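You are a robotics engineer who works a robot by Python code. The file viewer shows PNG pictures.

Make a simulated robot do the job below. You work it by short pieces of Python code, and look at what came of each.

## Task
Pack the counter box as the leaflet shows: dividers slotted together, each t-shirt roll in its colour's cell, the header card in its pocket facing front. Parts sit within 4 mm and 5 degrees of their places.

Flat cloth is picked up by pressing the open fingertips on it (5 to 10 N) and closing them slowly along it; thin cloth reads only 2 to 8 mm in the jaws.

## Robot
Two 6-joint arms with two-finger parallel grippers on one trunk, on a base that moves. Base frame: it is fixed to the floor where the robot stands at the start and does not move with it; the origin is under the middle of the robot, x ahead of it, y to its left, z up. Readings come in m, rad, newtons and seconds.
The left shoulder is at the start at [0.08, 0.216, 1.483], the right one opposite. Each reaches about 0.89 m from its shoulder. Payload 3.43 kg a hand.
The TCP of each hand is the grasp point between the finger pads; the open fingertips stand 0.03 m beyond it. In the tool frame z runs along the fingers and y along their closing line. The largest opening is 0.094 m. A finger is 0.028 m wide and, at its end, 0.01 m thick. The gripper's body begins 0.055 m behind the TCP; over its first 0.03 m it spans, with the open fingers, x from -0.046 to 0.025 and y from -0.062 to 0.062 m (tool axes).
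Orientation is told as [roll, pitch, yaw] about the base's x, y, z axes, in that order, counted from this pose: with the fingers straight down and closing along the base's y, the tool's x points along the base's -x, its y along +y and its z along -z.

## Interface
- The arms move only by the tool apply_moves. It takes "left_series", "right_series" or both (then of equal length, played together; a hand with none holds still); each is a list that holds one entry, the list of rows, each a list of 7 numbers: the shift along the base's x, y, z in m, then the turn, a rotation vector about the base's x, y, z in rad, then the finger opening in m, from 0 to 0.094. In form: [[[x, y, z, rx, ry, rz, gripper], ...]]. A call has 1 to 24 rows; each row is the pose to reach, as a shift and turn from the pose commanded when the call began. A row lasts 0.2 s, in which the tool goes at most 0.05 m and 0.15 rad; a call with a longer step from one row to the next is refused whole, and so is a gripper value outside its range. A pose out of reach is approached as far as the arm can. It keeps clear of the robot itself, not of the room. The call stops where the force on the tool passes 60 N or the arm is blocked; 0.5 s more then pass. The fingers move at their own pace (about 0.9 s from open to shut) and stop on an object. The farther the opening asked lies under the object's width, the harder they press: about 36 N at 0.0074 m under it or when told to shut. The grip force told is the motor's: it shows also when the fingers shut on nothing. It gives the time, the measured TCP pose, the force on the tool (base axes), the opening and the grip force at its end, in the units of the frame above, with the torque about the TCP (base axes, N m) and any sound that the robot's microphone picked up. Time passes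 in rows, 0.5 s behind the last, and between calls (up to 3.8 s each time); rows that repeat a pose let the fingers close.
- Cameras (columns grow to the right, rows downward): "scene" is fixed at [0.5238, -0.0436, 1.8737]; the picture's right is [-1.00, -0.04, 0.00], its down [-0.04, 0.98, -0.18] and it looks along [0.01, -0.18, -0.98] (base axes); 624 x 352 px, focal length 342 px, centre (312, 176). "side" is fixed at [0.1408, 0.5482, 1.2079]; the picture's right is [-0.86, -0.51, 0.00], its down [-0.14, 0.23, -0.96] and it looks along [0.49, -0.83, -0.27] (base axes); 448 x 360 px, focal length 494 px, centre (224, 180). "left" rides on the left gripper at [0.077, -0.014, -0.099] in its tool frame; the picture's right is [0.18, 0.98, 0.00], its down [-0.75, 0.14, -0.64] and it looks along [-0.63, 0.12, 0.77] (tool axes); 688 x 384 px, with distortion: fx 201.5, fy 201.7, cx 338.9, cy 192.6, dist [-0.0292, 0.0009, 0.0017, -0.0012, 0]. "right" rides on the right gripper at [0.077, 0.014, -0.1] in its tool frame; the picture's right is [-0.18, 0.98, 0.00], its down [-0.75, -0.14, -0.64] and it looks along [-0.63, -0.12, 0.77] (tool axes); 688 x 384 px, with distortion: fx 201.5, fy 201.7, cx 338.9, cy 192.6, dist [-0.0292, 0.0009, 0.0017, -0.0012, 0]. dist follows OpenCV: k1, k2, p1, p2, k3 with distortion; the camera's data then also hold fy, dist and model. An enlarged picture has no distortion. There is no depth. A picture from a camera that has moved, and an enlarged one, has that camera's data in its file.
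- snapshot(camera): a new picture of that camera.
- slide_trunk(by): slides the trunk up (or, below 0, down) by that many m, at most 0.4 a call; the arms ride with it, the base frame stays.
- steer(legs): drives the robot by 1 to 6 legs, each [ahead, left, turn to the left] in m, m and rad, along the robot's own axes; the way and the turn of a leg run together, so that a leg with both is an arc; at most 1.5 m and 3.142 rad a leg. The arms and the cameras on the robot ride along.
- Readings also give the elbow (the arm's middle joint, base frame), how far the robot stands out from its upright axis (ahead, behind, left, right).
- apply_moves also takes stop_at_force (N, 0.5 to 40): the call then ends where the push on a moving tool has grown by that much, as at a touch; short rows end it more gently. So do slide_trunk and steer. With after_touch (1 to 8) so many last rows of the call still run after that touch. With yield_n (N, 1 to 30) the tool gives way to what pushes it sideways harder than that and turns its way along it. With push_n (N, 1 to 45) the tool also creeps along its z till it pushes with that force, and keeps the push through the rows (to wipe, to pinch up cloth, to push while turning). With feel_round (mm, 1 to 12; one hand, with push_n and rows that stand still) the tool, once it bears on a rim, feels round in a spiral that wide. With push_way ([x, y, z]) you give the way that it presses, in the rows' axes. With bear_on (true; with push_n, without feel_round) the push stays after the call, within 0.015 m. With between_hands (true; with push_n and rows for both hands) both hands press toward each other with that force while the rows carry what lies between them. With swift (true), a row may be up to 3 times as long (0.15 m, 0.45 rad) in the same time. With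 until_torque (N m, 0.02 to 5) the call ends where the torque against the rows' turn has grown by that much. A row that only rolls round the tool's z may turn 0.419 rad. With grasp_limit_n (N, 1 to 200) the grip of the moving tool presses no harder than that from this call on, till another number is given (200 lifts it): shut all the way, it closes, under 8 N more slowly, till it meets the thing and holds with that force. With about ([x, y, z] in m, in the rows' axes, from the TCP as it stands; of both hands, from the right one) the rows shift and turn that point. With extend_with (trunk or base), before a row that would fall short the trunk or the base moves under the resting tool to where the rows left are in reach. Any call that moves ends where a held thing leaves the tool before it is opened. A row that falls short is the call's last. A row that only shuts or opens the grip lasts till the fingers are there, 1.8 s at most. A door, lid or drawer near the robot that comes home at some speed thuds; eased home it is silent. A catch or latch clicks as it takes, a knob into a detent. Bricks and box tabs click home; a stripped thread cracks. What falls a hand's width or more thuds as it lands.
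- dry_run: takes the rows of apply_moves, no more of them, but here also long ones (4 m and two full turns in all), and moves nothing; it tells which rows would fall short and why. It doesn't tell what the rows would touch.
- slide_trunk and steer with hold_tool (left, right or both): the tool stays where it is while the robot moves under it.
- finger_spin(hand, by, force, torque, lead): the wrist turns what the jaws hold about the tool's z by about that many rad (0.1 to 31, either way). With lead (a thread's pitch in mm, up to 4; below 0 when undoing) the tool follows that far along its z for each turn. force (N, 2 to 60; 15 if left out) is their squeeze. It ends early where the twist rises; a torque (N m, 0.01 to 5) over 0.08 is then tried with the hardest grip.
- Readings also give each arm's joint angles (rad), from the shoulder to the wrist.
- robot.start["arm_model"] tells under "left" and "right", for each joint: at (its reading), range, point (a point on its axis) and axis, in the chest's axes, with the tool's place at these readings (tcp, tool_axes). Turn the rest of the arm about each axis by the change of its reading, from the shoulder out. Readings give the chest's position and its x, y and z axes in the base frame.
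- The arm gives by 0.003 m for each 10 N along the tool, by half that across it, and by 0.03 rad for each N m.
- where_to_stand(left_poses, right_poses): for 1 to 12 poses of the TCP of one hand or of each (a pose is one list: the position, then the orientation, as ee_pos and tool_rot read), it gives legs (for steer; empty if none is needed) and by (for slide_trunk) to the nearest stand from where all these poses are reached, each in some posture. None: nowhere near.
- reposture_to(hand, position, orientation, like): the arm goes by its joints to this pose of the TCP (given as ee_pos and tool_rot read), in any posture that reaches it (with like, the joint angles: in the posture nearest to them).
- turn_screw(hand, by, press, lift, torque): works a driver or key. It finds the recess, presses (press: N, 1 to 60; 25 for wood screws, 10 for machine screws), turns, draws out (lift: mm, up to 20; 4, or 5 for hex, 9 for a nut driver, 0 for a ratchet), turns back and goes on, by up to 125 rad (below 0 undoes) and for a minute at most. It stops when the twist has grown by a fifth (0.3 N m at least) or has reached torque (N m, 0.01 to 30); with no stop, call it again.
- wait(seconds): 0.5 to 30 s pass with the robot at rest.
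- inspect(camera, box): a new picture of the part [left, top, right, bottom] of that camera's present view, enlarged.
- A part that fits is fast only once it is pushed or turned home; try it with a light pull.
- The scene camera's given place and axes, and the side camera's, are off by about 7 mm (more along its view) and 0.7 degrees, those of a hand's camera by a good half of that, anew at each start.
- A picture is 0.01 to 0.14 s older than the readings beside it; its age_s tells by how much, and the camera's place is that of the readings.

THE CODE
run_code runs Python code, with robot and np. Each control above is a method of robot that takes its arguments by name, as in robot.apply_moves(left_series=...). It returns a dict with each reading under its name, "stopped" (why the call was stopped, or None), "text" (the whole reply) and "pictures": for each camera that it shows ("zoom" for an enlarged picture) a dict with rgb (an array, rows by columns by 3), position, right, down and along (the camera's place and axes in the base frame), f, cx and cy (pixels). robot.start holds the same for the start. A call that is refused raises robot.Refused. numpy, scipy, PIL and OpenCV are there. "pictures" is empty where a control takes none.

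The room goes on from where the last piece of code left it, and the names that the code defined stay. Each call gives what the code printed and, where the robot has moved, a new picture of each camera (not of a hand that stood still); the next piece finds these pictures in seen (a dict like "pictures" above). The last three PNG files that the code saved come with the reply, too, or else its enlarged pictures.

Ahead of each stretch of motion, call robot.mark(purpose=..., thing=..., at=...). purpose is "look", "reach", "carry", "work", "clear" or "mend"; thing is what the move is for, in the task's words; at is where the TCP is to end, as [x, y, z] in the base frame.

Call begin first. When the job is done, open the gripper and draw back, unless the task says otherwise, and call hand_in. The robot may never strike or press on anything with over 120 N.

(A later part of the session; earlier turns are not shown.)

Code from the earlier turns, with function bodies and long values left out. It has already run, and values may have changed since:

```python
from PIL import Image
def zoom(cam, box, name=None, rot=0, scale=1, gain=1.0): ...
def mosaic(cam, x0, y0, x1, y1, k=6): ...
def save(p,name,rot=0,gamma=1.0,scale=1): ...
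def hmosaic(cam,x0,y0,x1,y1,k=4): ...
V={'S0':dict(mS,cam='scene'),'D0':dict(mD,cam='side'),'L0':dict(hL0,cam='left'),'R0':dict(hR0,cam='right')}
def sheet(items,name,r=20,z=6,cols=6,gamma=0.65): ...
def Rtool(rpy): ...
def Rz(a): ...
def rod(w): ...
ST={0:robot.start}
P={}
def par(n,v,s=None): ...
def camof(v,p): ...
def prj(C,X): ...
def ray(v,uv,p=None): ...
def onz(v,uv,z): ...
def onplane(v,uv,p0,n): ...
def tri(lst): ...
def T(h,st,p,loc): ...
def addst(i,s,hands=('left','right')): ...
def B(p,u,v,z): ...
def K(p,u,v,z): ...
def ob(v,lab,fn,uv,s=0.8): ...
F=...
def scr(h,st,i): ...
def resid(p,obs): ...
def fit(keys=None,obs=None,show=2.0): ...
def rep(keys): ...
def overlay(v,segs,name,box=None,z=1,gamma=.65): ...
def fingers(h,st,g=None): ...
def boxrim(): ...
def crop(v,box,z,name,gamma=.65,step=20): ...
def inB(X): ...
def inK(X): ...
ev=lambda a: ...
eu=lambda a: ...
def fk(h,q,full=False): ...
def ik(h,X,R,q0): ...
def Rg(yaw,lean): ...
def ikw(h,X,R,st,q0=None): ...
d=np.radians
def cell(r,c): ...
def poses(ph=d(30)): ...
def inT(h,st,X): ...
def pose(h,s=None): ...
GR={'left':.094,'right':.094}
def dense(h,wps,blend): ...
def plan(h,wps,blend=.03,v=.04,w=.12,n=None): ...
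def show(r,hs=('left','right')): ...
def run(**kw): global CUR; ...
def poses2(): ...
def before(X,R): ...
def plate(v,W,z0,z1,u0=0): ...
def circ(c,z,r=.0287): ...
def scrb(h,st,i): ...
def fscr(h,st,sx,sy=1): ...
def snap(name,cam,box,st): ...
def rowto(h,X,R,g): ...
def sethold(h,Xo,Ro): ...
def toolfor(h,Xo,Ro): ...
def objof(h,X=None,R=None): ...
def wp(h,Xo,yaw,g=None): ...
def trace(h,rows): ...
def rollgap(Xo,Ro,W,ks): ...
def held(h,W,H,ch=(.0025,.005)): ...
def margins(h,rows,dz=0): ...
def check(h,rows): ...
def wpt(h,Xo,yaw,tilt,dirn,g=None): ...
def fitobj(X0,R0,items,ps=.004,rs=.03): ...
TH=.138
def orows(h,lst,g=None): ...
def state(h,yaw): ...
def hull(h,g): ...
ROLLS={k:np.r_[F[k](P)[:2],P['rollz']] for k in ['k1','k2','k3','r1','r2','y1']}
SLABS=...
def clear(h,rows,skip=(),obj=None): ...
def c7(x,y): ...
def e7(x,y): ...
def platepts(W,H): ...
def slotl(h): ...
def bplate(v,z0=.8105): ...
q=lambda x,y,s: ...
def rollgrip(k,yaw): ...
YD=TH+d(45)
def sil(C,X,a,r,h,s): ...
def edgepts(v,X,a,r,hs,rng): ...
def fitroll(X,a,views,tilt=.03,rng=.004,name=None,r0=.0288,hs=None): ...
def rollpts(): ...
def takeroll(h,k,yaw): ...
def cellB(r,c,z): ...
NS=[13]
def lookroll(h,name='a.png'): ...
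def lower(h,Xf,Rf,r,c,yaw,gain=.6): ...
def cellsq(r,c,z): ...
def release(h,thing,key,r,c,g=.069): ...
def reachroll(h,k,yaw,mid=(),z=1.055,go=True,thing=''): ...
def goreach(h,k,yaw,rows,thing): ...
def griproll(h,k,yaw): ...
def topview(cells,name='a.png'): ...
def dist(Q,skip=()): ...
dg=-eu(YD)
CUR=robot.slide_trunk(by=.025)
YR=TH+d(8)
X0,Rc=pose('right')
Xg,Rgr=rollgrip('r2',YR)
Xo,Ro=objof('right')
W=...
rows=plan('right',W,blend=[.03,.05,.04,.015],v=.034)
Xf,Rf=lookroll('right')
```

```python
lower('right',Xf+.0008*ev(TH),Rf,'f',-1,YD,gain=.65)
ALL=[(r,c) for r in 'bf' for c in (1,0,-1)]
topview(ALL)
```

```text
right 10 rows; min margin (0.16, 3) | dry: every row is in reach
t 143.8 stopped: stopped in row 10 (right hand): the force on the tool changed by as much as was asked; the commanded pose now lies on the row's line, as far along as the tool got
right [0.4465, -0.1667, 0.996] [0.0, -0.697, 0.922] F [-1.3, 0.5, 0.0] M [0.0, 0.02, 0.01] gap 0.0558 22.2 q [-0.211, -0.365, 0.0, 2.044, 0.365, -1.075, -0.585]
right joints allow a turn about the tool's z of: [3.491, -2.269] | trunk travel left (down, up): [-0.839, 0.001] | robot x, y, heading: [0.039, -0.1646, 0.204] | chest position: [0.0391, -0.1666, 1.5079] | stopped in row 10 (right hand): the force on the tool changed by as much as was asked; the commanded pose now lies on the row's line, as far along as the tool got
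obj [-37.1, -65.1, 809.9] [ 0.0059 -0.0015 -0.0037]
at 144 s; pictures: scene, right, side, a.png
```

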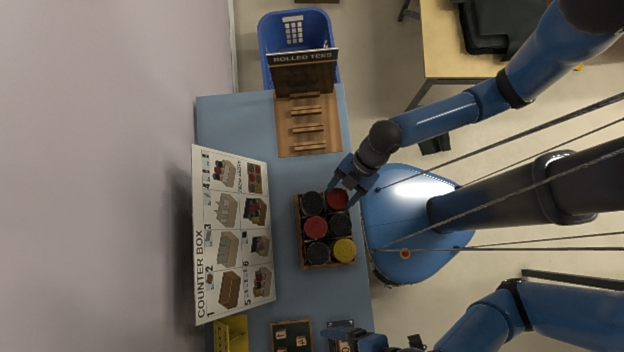

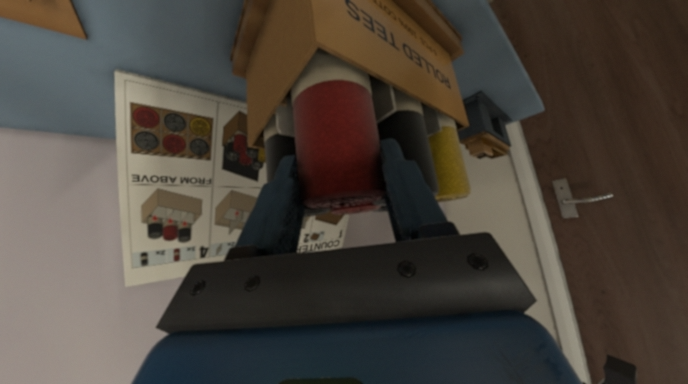

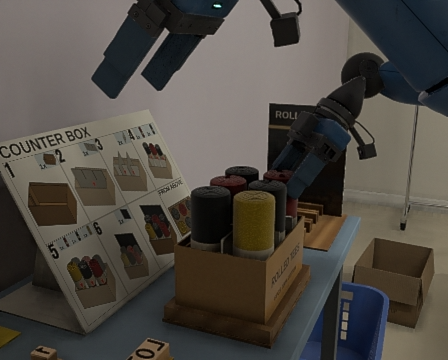

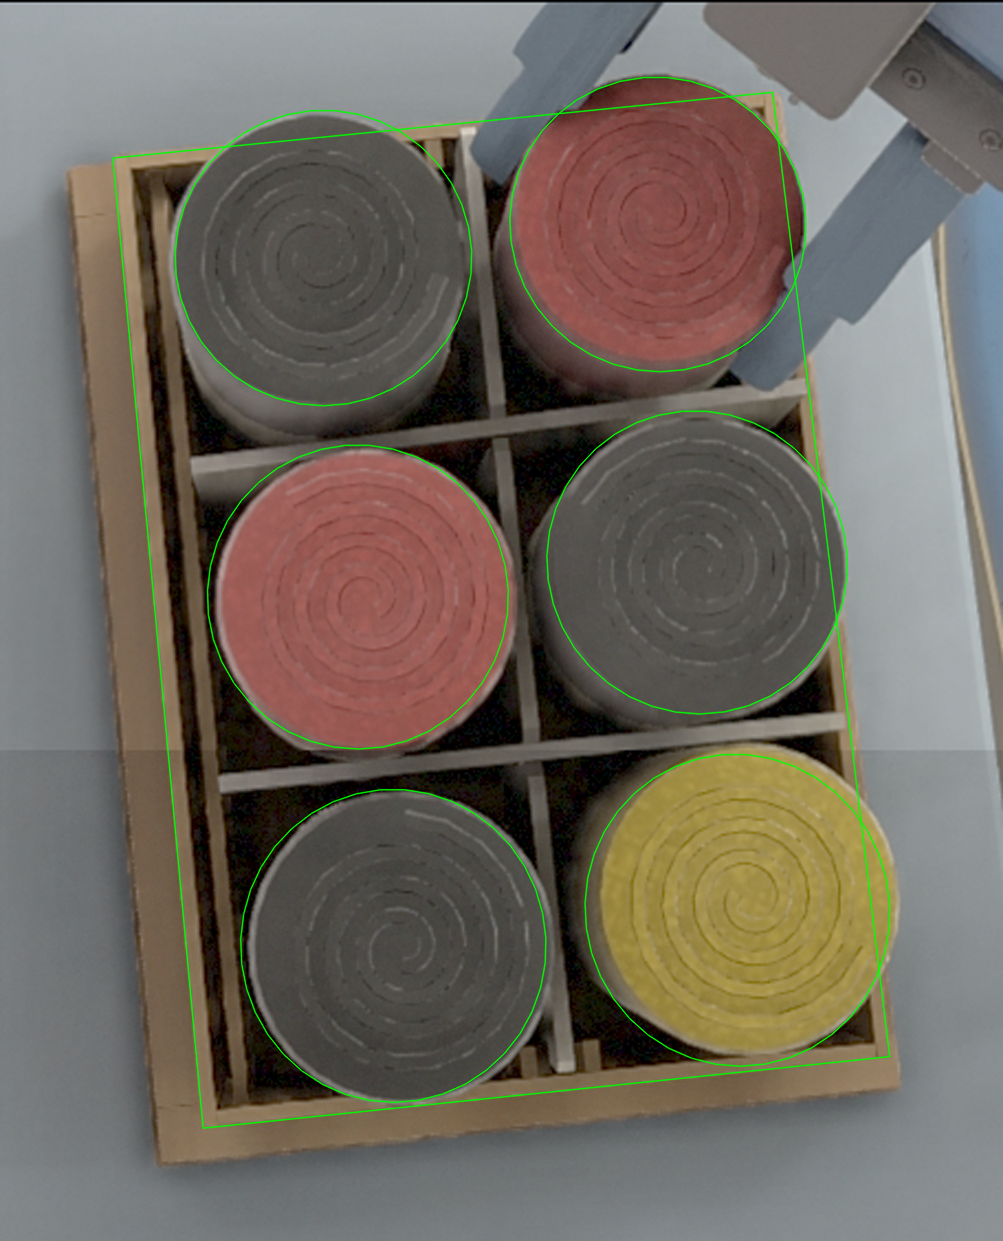

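```python
release('right','red t-shirt roll','f-1','f',-1,g=.067)
LC=d(43); RC=Rg(TH,LC)
Xg=K(P,P['cu']-.0115,-.0908,P['cz']+.0118)
X0,Rc=pose('right')
W=[(X0+.028*dg+[0,0,.063],Rc,.068),(Xg+[0,0,.065]-.01*eu(TH),RC,.03),(Xg,RC,.03)]
rows=plan('right',W,blend=.03); check('right',rows); clear('right',rows)
# preview of the carry from the grip pose
CURs=CUR; q,m,j=ikw('right',Xg,RC,(.0393,-.1667,.2,1.508),CUR['right_joint angles'])
CUR=dict(CUR); CUR['right_ee_pos']=Xg.tolist(); CUR['right_tool_rot']=[0,-LC,TH]; CUR['right_joint angles']=q; CUR['right_finger_gap']=.003
sethold('right',K(P,P['cu'],-.0903,P['rz']),Rz(TH)); g0=GR['right']; GR['right']=0
def cardW():
    Xo,Ro=objof('right')
    return [wp('right',Xo+[0,0,.075],TH),wp('right',B(P,.09,-.2,.915),TH+d(35)),wp('right',B(P,.112,-.04,.935),TH+d(78)),wp('right',B(P,.09,0,.936),TH+d(90)),wp('right',B(P,.0665,-.0003,.929),TH+d(90))]
try:
    rc=plan('right',cardW(),blend=[.03,.06,.03,.015],v=.04); print(len(rc),margins('right',rc)); clear('right',rc,skip=('card',),obj=platepts(.095,.26))
finally:
    CUR=CURs; GR['right']=g0
```

```text
t 144.6 stopped: None
right [0.4467, -0.1668, 0.9955] [0.0, -0.697, 0.922] F [-0.7, 0.4, 0.0] M [0.0, 0.01, 0.0] gap 0.0679 0.0 q [-0.211, -0.365, 0.0, 2.042, 0.365, -1.075, -0.585]
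left_mean force: [0.06, 0.29, 0.15] | right_mean force: [-0.28, 0.13, 0.11] | right joints allow a turn about the tool's z of: [3.491, -2.269] | trunk travel left (down, up): [-0.839, 0.001] | robot x, y, heading: [0.0391, -0.1646, 0.204] | chest position: [0.0393, -0.1666, 1.5079]
right 14 rows; min margin (0.22, 3) | dry: right hand would fall short: row 7, 8, 9, 10, 11, 12, 13, 14 (row 7: the arm would meet the robot's body; short by 0.012 m and 0.035 rad; another posture of the arm reaches the last pose; with extend_with the robot looks for a place from which the rows are in reach)
Traceback (most recent call last):
  File "code68", line 7, in <module>
    rows=plan('right',W,blend=.03); check('right',rows); clear('right',rows)
                                    ~~~~~^^^^^^^^^^^^^^
  File "code24", line 10, in check
    assert 'every row is in reach' in t, 'not in reach'
           ^^^^^^^^^^^^^^^^^^^^^^^^^^^^
AssertionError: not in reach
at 145 s; pictures: scene, right, side
```

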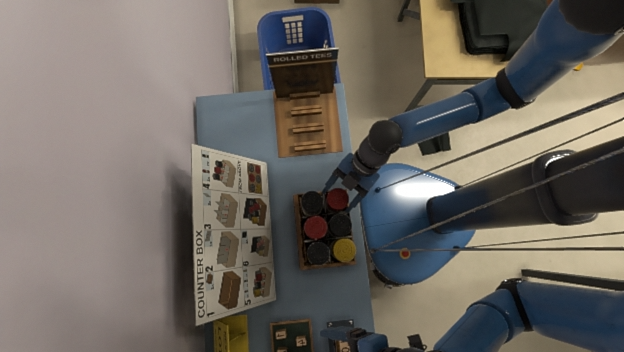

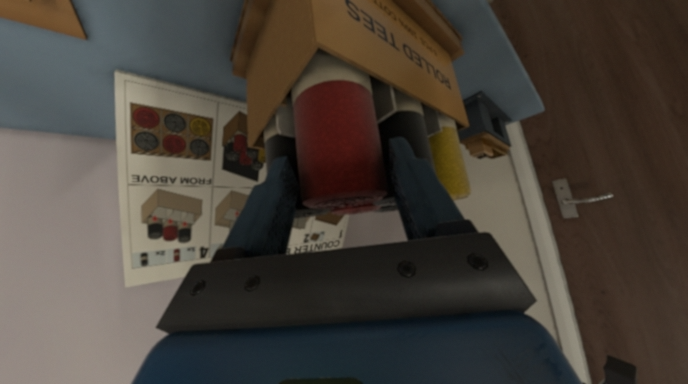

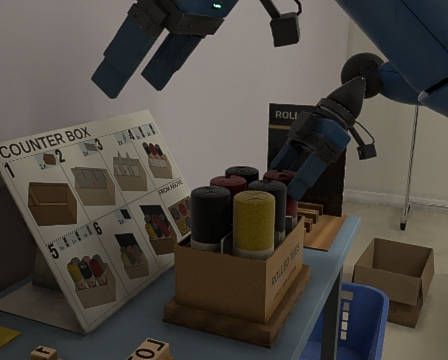

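```python
def qs(h,rows):
    X0,Rc=pose(h); cp=np.array(CUR['chest position']); CA=np.array(CUR['chest axes']).T; q=CUR[h+'_joint angles']; o=[]
    for r in rows:
        q,m,j=ik(h,CA.T@(X0+r[:3]-cp),CA.T@rod(r[3:6])@Rc,q); o.append(q[[0,1]].round(2).tolist())
    return o
def dry(h,rows): return robot.dry_run(**{h+'_series':[np.array(rows).round(5).tolist()]})['text'][:220]
print(qs('right',rows))
for lc in (43,40):
    LC=d(lc); RC=Rg(TH,LC); Xg=K(P,P['cu']-.0115,-.0908,P['cz']+.0118)
    W=[(X0+.02*dg+[0,0,.06],Rc,.068),(B(P,.0,-.27,1.11),Rg(TH+d(22),LC),.045),(Xg+[0,0,.06]+.005*eu(TH),RC,.03),(Xg,RC,.03)]
    rows=plan('right',W,blend=[.03,.06,.025]); print(lc,qs('right',rows),dry('right',rows))
```

```text
[[-0.2, -0.38], [-0.17, -0.4], [-0.08, -0.42], [0.07, -0.43], [0.22, -0.42], [0.35, -0.39], [0.48, -0.35], [0.58, -0.3], [0.67, -0.24], [0.75, -0.17], [0.81, -0.1], [0.83, -0.08], [0.83, -0.09], [0.82, -0.1]]
43 [[-0.2, -0.37], [-0.18, -0.39], [-0.08, -0.4], [0.06, -0.39], [0.19, -0.36], [0.3, -0.32], [0.41, -0.27], [0.51, -0.23], [0.6, -0.18], [0.69, -0.13], [0.76, -0.07], [0.81, -0.06], [0.82, -0.09], [0.82, -0.1]] every row is in reach
40 [[-0.2, -0.37], [-0.18, -0.39], [-0.08, -0.4], [0.05, -0.38], [0.17, -0.34], [0.29, -0.3], [0.39, -0.25], [0.49, -0.2], [0.58, -0.16], [0.67, -0.11], [0.74, -0.05], [0.8, -0.03], [0.8, -0.06], [0.8, -0.08]] every row is in reach
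at 145 s; pictures: scene, side
```

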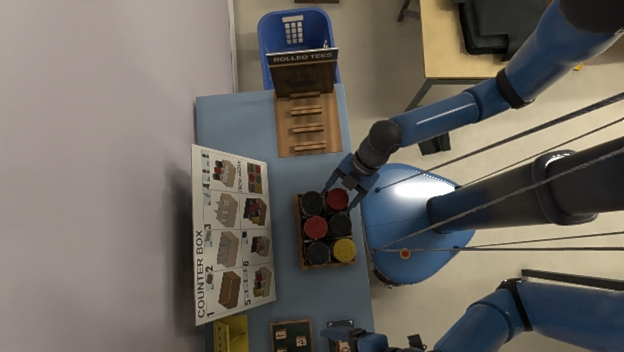

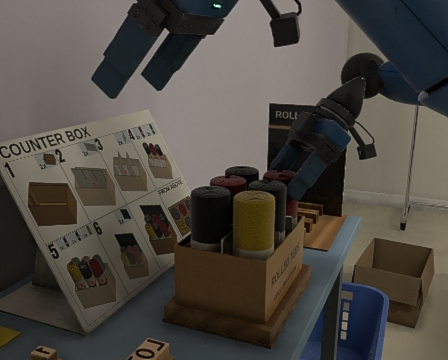

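```python
LC=d(41); RC=Rg(TH,LC); Xg=K(P,P['cu']-.0112,-.0908,P['cz']+.0116)
W=[(X0+.02*dg+[0,0,.06],Rc,.068),(B(P,.005,-.27,1.115),Rg(TH+d(22),LC),.045),(Xg+[0,0,.065]+.005*eu(TH),RC,.03),(Xg,RC,.03)]
rows=plan('right',W,blend=[.03,.06,.025]); check('right',rows); clear('right',rows)
CURs=CUR; q,m,j=ikw('right',Xg,RC,(.0393,-.1667,.2,1.508),CUR['right_joint angles'])
CUR=dict(CUR); CUR['right_ee_pos']=Xg.tolist(); CUR['right_tool_rot']=[0,-LC,TH]; CUR['right_joint angles']=q; CUR['right_finger_gap']=.003
sethold('right',K(P,P['cu'],-.0903,P['rz']),Rz(TH)); g0=GR['right']; GR['right']=0
def cardW():
    Xo,Ro=objof('right')
    return [wp('right',Xo+[0,0,.075],TH),wp('right',B(P,.09,-.2,.915),TH+d(35)),wp('right',B(P,.112,-.04,.935),TH+d(78)),wp('right',B(P,.09,0,.936),TH+d(90)),wp('right',B(P,.0665,-.0003,.929),TH+d(90))]
try:
    rc=plan('right',cardW(),blend=[.03,.06,.03,.015],v=.04); print(len(rc),margins('right',rc),qs('right',rc)); clear('right',rc,skip=('card',),obj=platepts(.095,.26))
finally:
    CUR=CURs; GR['right']=g0
```

```text
right 15 rows; min margin (0.26, 3) | dry: every row is in reach
hand [(4, 'f-1'), (4, 'f-1'), (11, 'f-1'), (32, 'f-1'), (50, 'f-1'), (77, 'f-1'), (111, 'f-1'), (126, 'card'), (102, 'card'), (72, 'card'), (46, 'card'), (40, 'card'), (19, 'card'), (10, 'card'), (10, 'card')]
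19 [(0.49, 3), (0.43, 3), (0.35, 3), (0.32, 3), (0.3, 3), (0.29, 3), (0.29, 5), (0.28, 5), (0.26, 5), (0.24, 5), (0.22, 5), (0.19, 5), (0.17, 5), (0.15, 5), (0.13, 5), (0.1, 5), (0.07, 5), (0.05, 5), (0.05, 5)] [[0.81, -0.07], [0.81, -0.05], [0.78, -0.01], [0.7, -0.01], [0.61, -0.01], [0.52, 0.01], [0.43, 0.03], [0.34, 0.06], [0.25, 0.09], [0.19, 0.14], [0.14, 0.18], [0.1, 0.22], [0.06, 0.26], [0.02, 0.31], [-0.02, 0.36], [-0.06, 0.4], [-0.11, 0.42], [-0.14, 0.4], [-0.14, 0.37]]
hand [(217, 'rack'), (234, 'rack'), (263, 'rack'), (289, 'rack'), (285, 'leaflet'), (258, 'b-1'), (232, 'b-1'), (210, 'b-1'), (192, 'b-1'), (181, 'b-1'), (175, 'b-1'), (172, 'b-1'), (171, 'b-1'), (172, 'b-1'), (174, 'b-1'), (177, 'b-1'), (177, 'b0'), (172, 'b0'), (168, 'b0')]
load [(-23, 'rack'), (-6, 'rack'), (22, 'rack'), (48, 'rack'), (56, 'rack'), (62, 'rack'), (67, 'rack'), (61, 'leaflet'), (59, 'leaflet'), (59, 'leaflet'), (55, 'box'), (40, 'box'), (31, 'box'), (26, 'box'), (26, 'box'), (26, 'box'), (24, 'box'), (14, 'box'), (5, 'x2')]
at 145 s; pictures: scene, side
```

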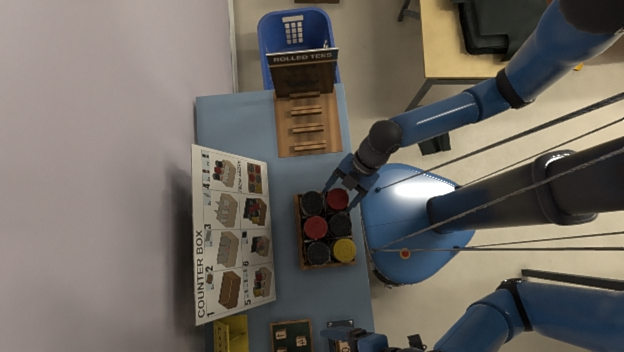

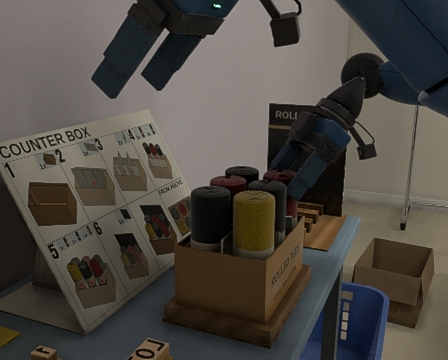

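```python
LC=d(43); RC=Rg(TH,LC); Xg=K(P,P['cu']-.0112,-.0908,P['cz']+.0116)
W=[(X0+.02*dg+[0,0,.06],Rc,.068),(B(P,.005,-.27,1.115),Rg(TH+d(22),LC),.045),(Xg+[0,0,.065]+.005*eu(TH),RC,.03),(Xg,RC,.03)]
rows=plan('right',W,blend=[.03,.06,.025]); check('right',rows)
robot.mark(purpose='reach',thing='header card',at=Xg.round(4).tolist())
run(right=rows); print(inK(pose('right')[0]),inK(Xg))
ST[40]=CUR
V['D40']=dict(mosaic('side',260,80,360,150,k=6),cam='side',st=40)
snap('R40','right',[250,20,420,240],40)
cardl=[[K(P,-.095,-.0887,P['rz']),F['cF'](P),F['cB'](P),K(P,.095,-.0887,P['rz'])]]
overlay('D40',cardl,'a.png',z=2); overlay('R40',cardl,'b.png',z=2,gamma=.5)
NS[0]=40; topview(ALL,'c.png')
```

```text
right 15 rows; min margin (0.26, 3) | dry: every row is in reach
t 148.0 stopped: None
right [0.5513, -0.5241, 1.077] [-0.013, -0.753, 0.153] F [-0.3, 0.5, 0.0] M [-0.04, 0.01, 0.01] gap 0.0313 0.1 q [0.826, -0.101, 0.0, 2.049, 0.501, -1.377, -0.724]
right joints allow a turn about the tool's z of: [3.665, -2.269] | trunk travel left (down, up): [-0.839, 0.001] | robot x, y, heading: [0.039, -0.1646, 0.204] | chest position: [0.0394, -0.1668, 1.5079]
[ -10.4  -92.1 1077. ] [ -11.   -90.8 1076.9]
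at 148 s; pictures: scene, right, side, a.png, b.png, c.png
```

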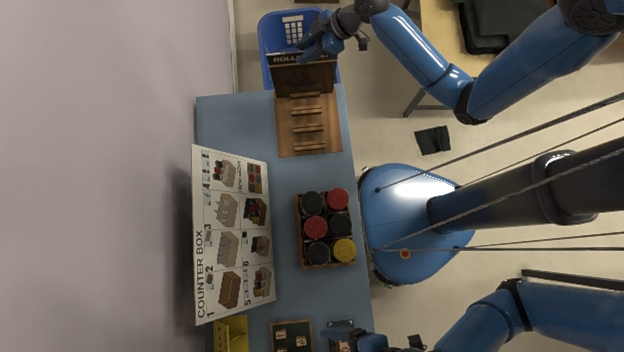

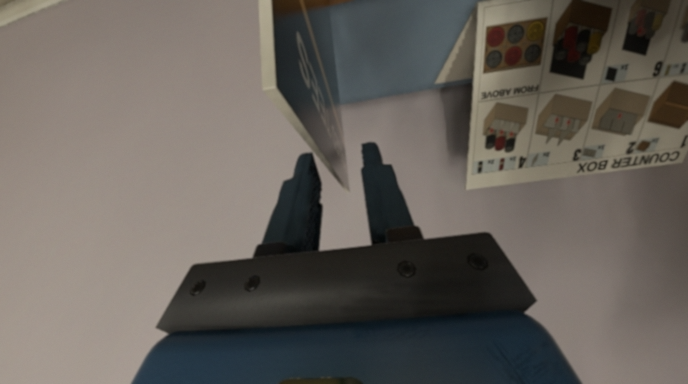

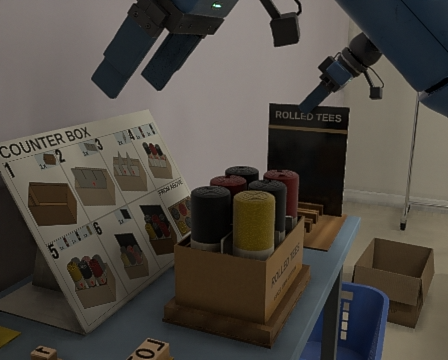

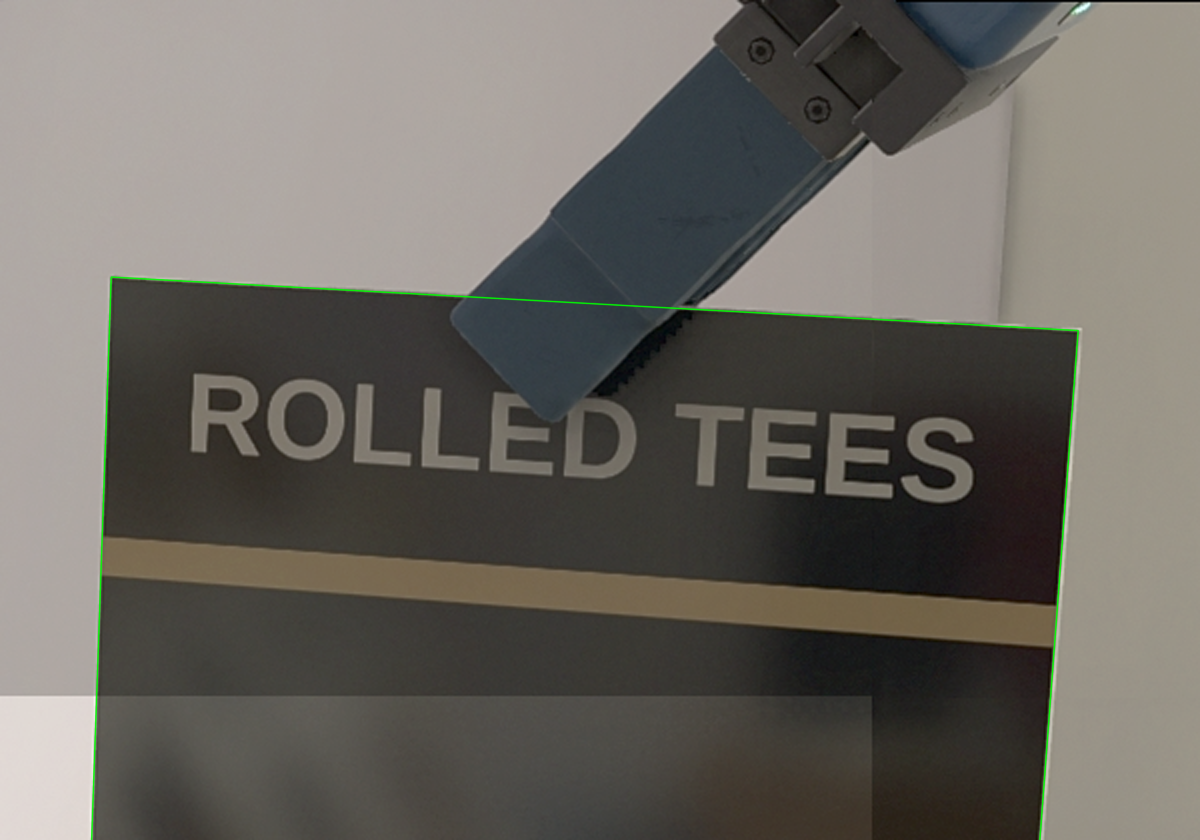

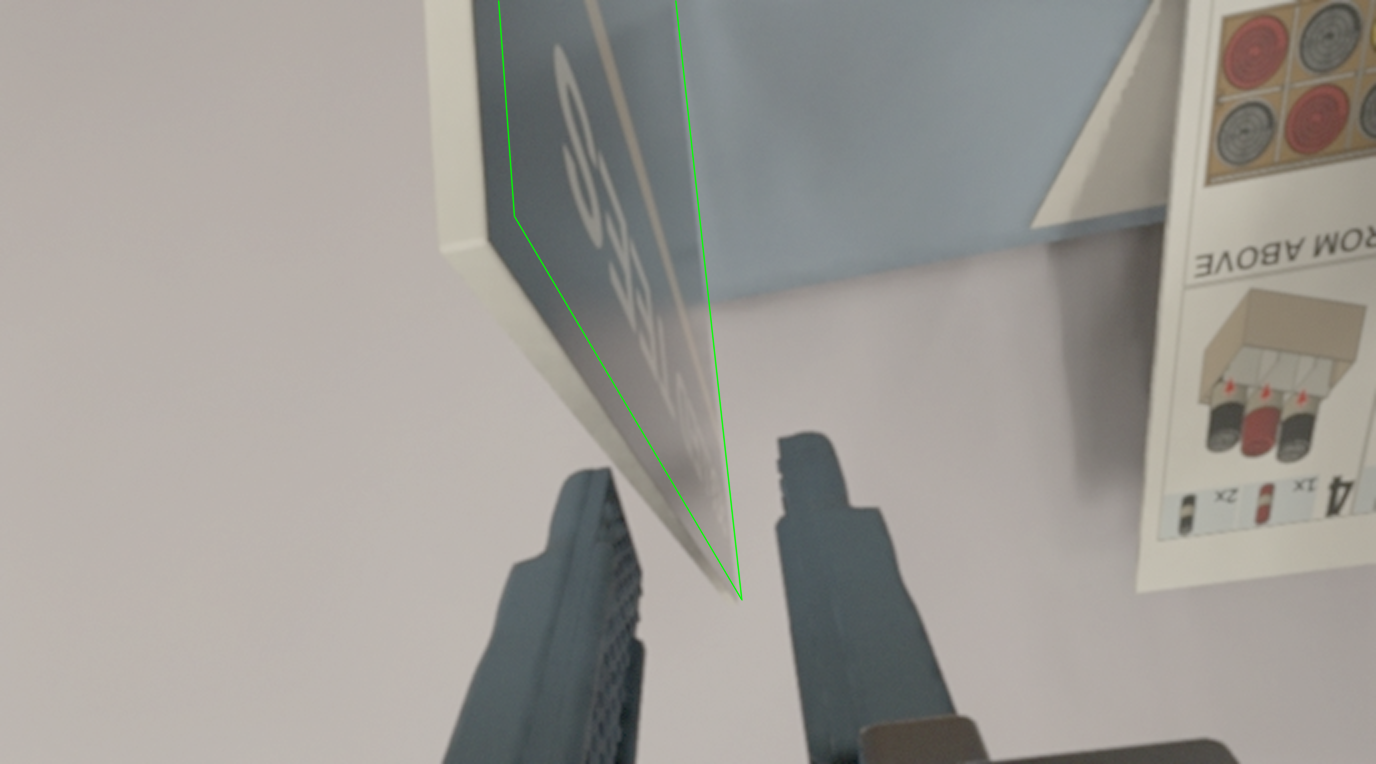

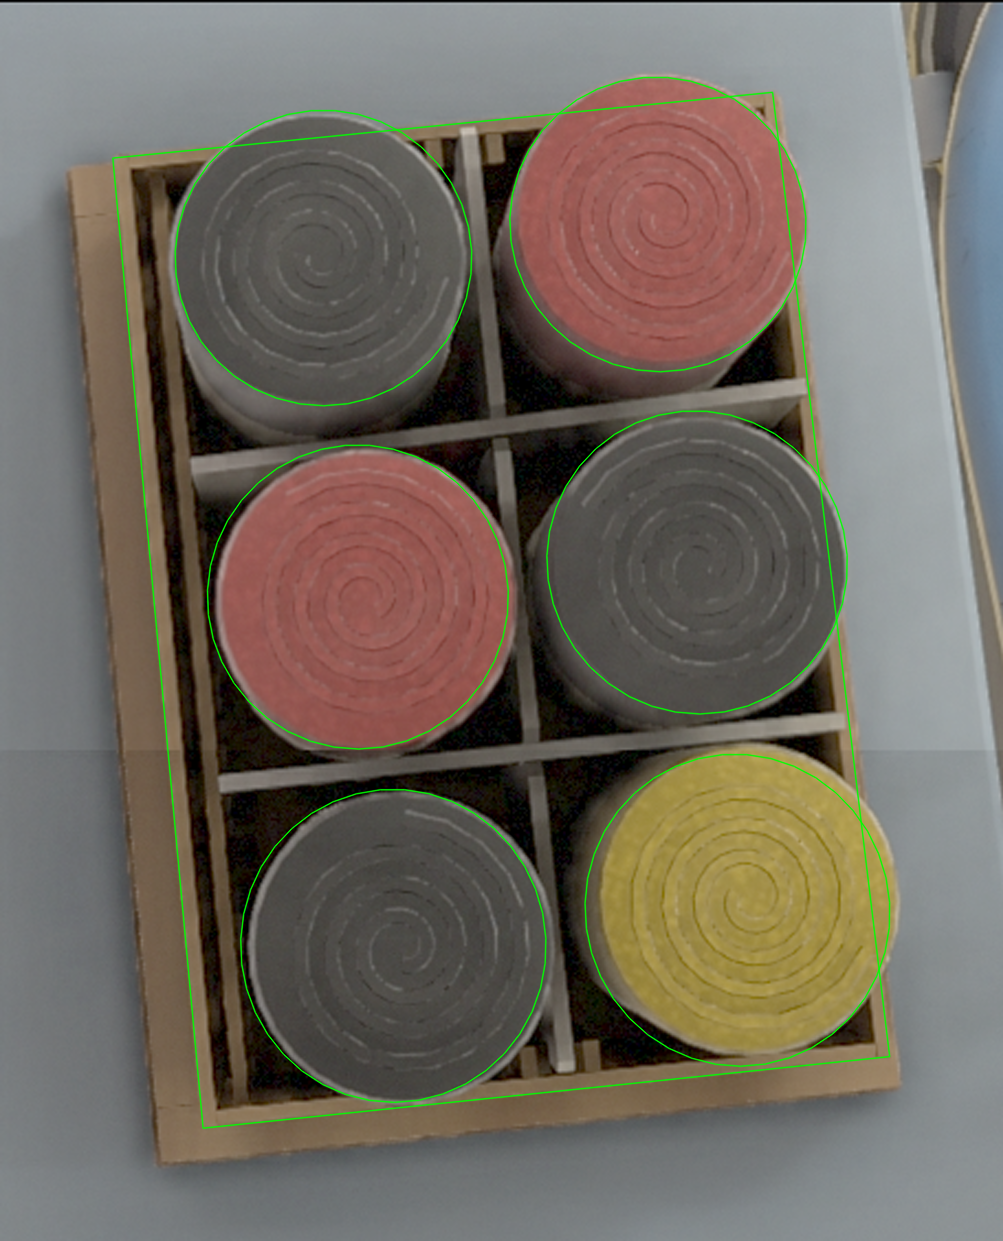

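```python
r1_=rowto('right',Xg,RC,.018); r1_[:6]*=.6; r1_[2]=-.001; r2_=r1_.copy(); r2_[6]=0
run(right=[r1_,r2_],grasp_limit_n=200); print(inK(pose('right')[0]))
X,R=pose('right'); n=R[:,1]; ex=eu(TH)-n*(n@eu(TH)); ex/=np.linalg.norm(ex); Ro=np.array([ex,n,np.cross(ex,n)]).T
Xo=K(P,P['cu'],-.0903,P['rz']); Xo=Xo-n*((Xo-X)@n-.0003); print('plane at foot',inK(Xo))
sethold('right',Xo,Ro); del SLABS['card']
rows=plan('right',cardW(),blend=[.03,.06,.03,.015],v=.036,w=.11); print(margins('right',rows)); clear('right',rows,obj=platepts(.095,.26)); check('right',rows)
```

```text
t 148.9 stopped: None
right [0.5491, -0.5236, 1.077] [0.001, -0.748, 0.14] F [-1.3, -0.8, 3.4] M [0.03, 0.07, -0.01] gap 0.0022 35.8 q [0.824, -0.101, 0.0, 2.053, 0.497, -1.388, -0.712]
right joints allow a turn about the tool's z of: [3.665, -2.269] | trunk travel left (down, up): [-0.839, 0.001] | robot x, y, heading: [0.039, -0.1646, 0.203] | chest position: [0.0386, -0.1664, 1.508]
[ -12.5  -91.3 1077. ]
plane at foot [ 2.000e-01 -9.070e+01  8.049e+02]
[(0.49, 3), (0.43, 3), (0.36, 3), (0.32, 3), (0.3, 3), (0.29, 3), (0.29, 3), (0.3, 3), (0.31, 5), (0.29, 5), (0.26, 5), (0.24, 5), (0.21, 5), (0.19, 5), (0.17, 5), (0.14, 5), (0.12, 5), (0.09, 5), (0.07, 5), (0.07, 5)]
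hand [(217, 'rack'), (233, 'rack'), (260, 'rack'), (287, 'rack'), (292, 'leaflet'), (268, 'b-1'), (243, 'b-1'), (220, 'b-1'), (201, 'b-1'), (187, 'b-1'), (179, 'b-1'), (174, 'b-1'), (172, 'b-1'), (172, 'b-1'), (173, 'b-1'), (175, 'b-1'), (178, 'b-1'), (178, 'b0'), (172, 'b0'), (169, 'b0')]
load [(-23, 'rack'), (-7, 'rack'), (20, 'rack'), (46, 'rack'), (55, 'rack'), (60, 'rack'), (65, 'rack'), (63, 'leaflet'), (60, 'leaflet'), (59, 'leaflet'), (60, 'leaflet'), (49, 'box'), (37, 'box'), (29, 'box'), (26, 'box'), (26, 'box'), (26, 'box'), (24, 'box'), (13, 'box'), (5, 'x2')]
right 20 rows; min margin (0.07, 5) | dry: every row is in reach
at 149 s; pictures: scene, right, side
```

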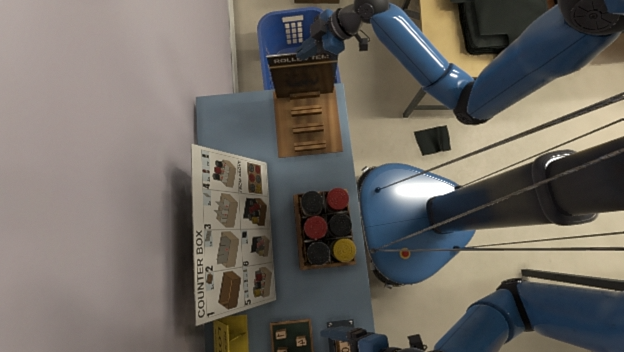

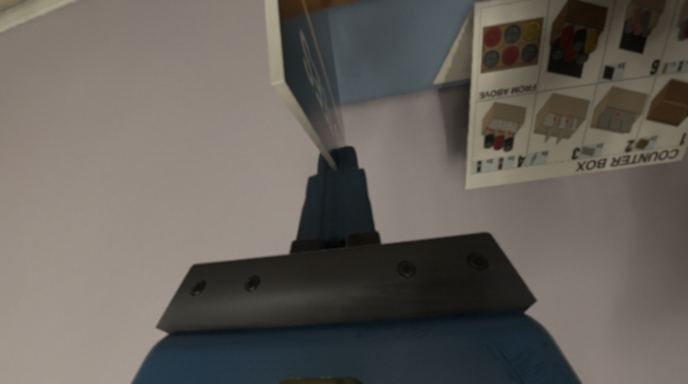

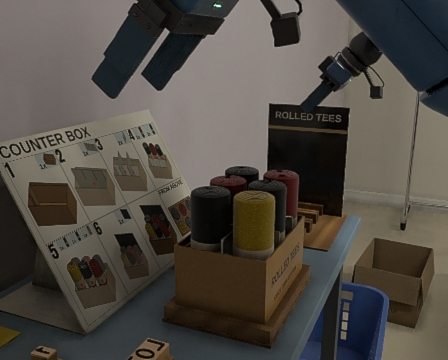

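```python
W=cardW(); W[-1]=wp('right',B(P,.068,-.0003,.929),TH+d(90))
rows=plan('right',W,blend=[.03,.06,.03,.015],v=.036,w=.11); check('right',rows)
robot.mark(purpose='carry',thing='header card',at=wp('right',B(P,.0656,-.0003,.811),TH+d(90))[0].round(4).tolist())
run(right=rows); state('right',TH+d(90))
ST[42]=CUR
V['D42']=dict(mosaic('side',150,30,270,265,k=6),cam='side',st=42)
V['S42']=dict(mosaic('scene',270,175,330,285),cam='scene',st=42)
V['R42']=dict(hmosaic('right',240,0,410,190,4),cam='right',st=42)
hd=held('right',.095,.2603,ch=(0,0))
overlay('D42',hd[:1]+boxrim(),'a.png',z=1.1,gamma=.5); overlay('S42',hd[1:],'b.png',z=2.2,gamma=.5); overlay('R42',hd[:1]+boxrim(),'c.png',z=1.6,gamma=.5)
```

```text
right 20 rows; min margin (0.07, 5) | dry: every row is in reach
t 153.5 stopped: None
right [0.5536, -0.0854, 1.1998] [-0.003, -0.747, 1.706] F [0.1, -0.1, 0.4] M [-0.01, -0.01, -0.01] gap 0.0022 36.2 q [-0.127, 0.36, 0.0, 1.885, 0.792, -1.932, -0.963]
right joints allow a turn about the tool's z of: [3.84, -1.92] | trunk travel left (down, up): [-0.839, 0.001] | robot x, y, heading: [0.039, -0.1646, 0.204] | chest position: [0.0395, -0.1666, 1.5079]
obj [69.3, -0.9, 927.7] [-0.0022  0.001  -0.0048]
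at 154 s; pictures: scene, right, side, a.png, b.png, c.png
```

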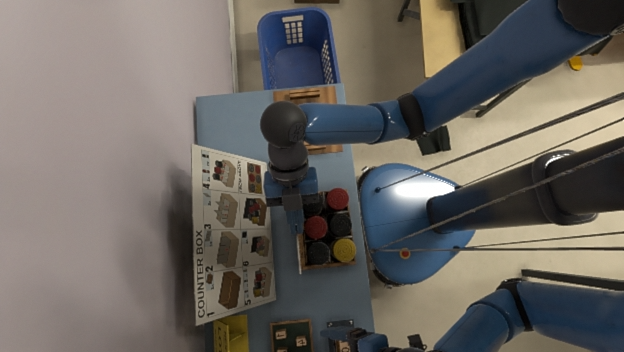

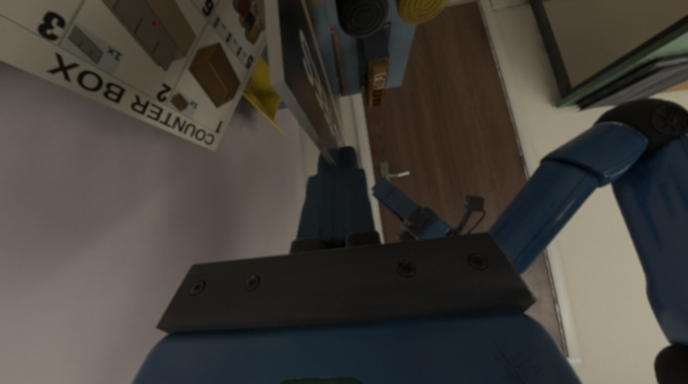

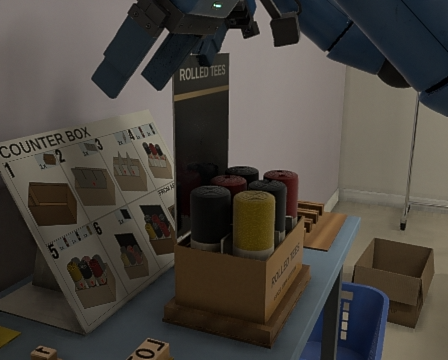

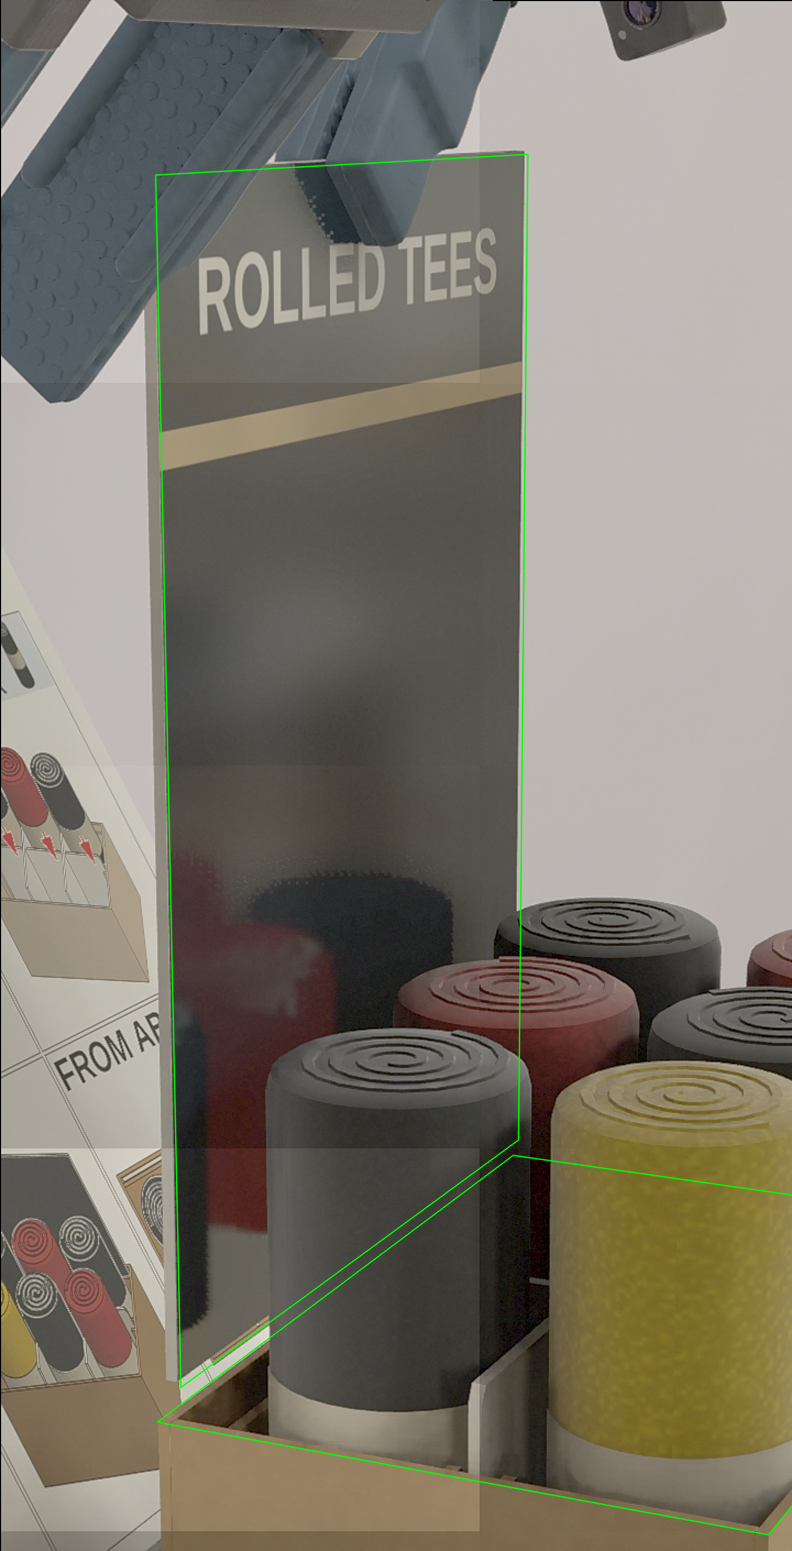

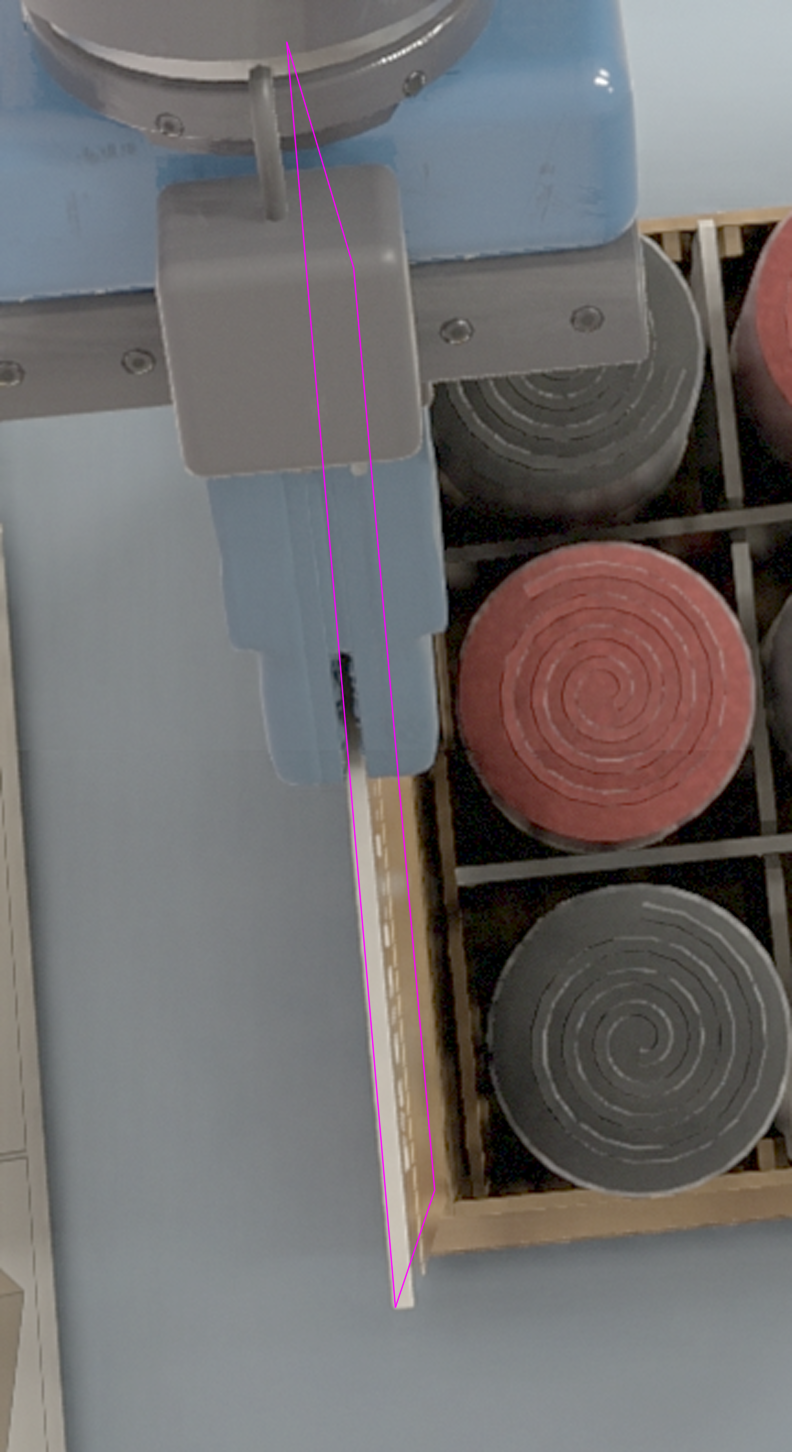

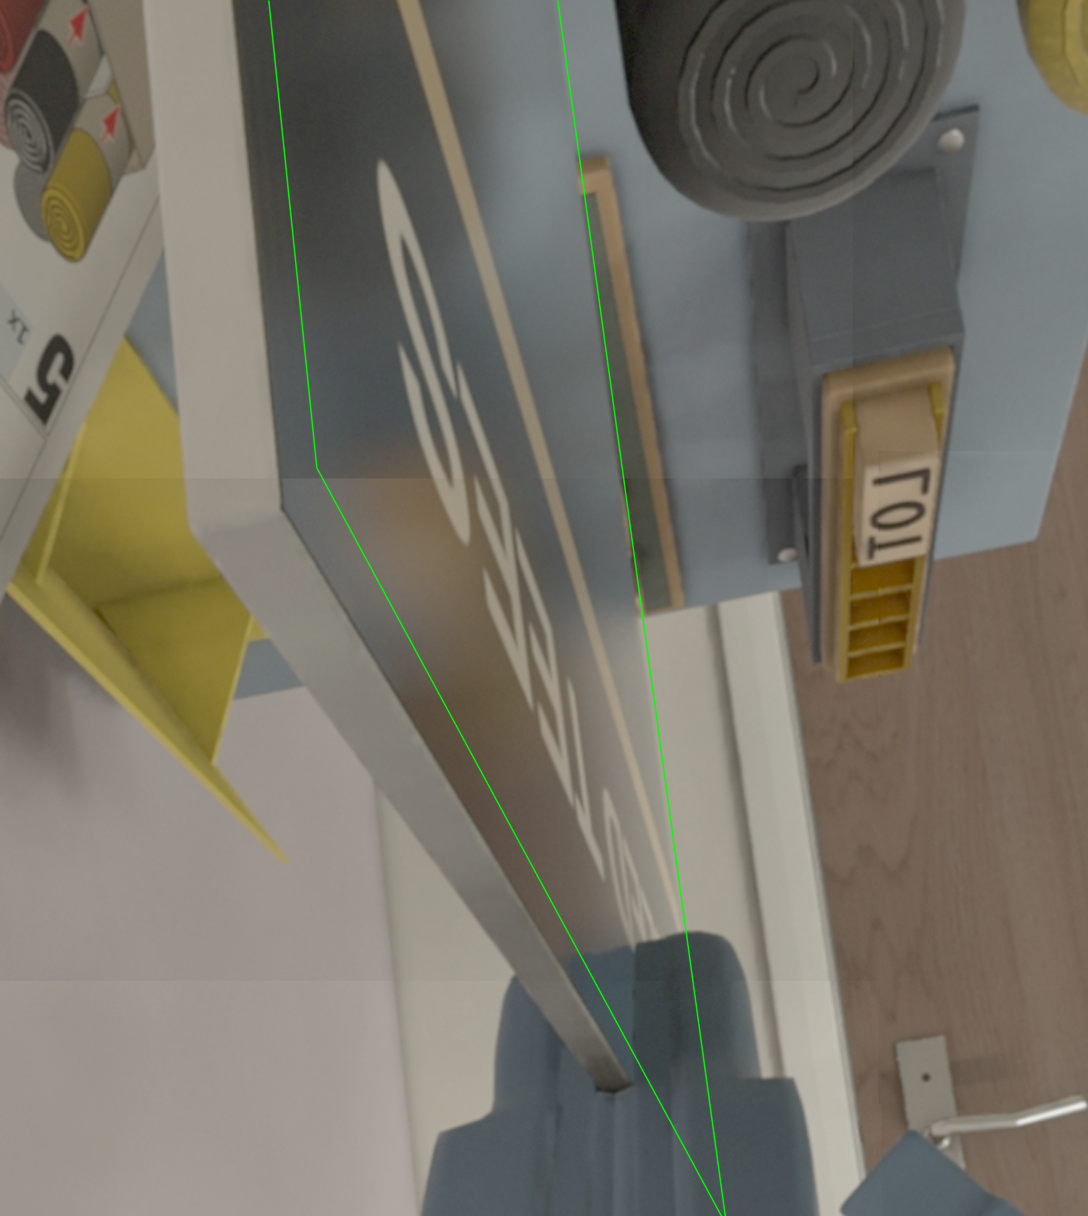

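```python
a=crop('D42',[130,1200,260,1330],7,None,gamma=.5,step=10); b=crop('S42',[160,480,250,610],7,None,gamma=.5,step=10)
Image.fromarray(np.hstack([a,b])).save('a.png')
sheet([('D42','tr',(524/1.1,151/1.1)),('D42','re',(517/1.1,880/1.1)),('D42','le',(159/1.1,330/1.1)),('D42','bl',(178/1.1,1381/1.1))],'b.png')
crop('S7',[55,75,135,155],10,'c.png',gamma=.5,step=10)
```

```text
at 154 s; pictures: a.png, b.png, c.png
```

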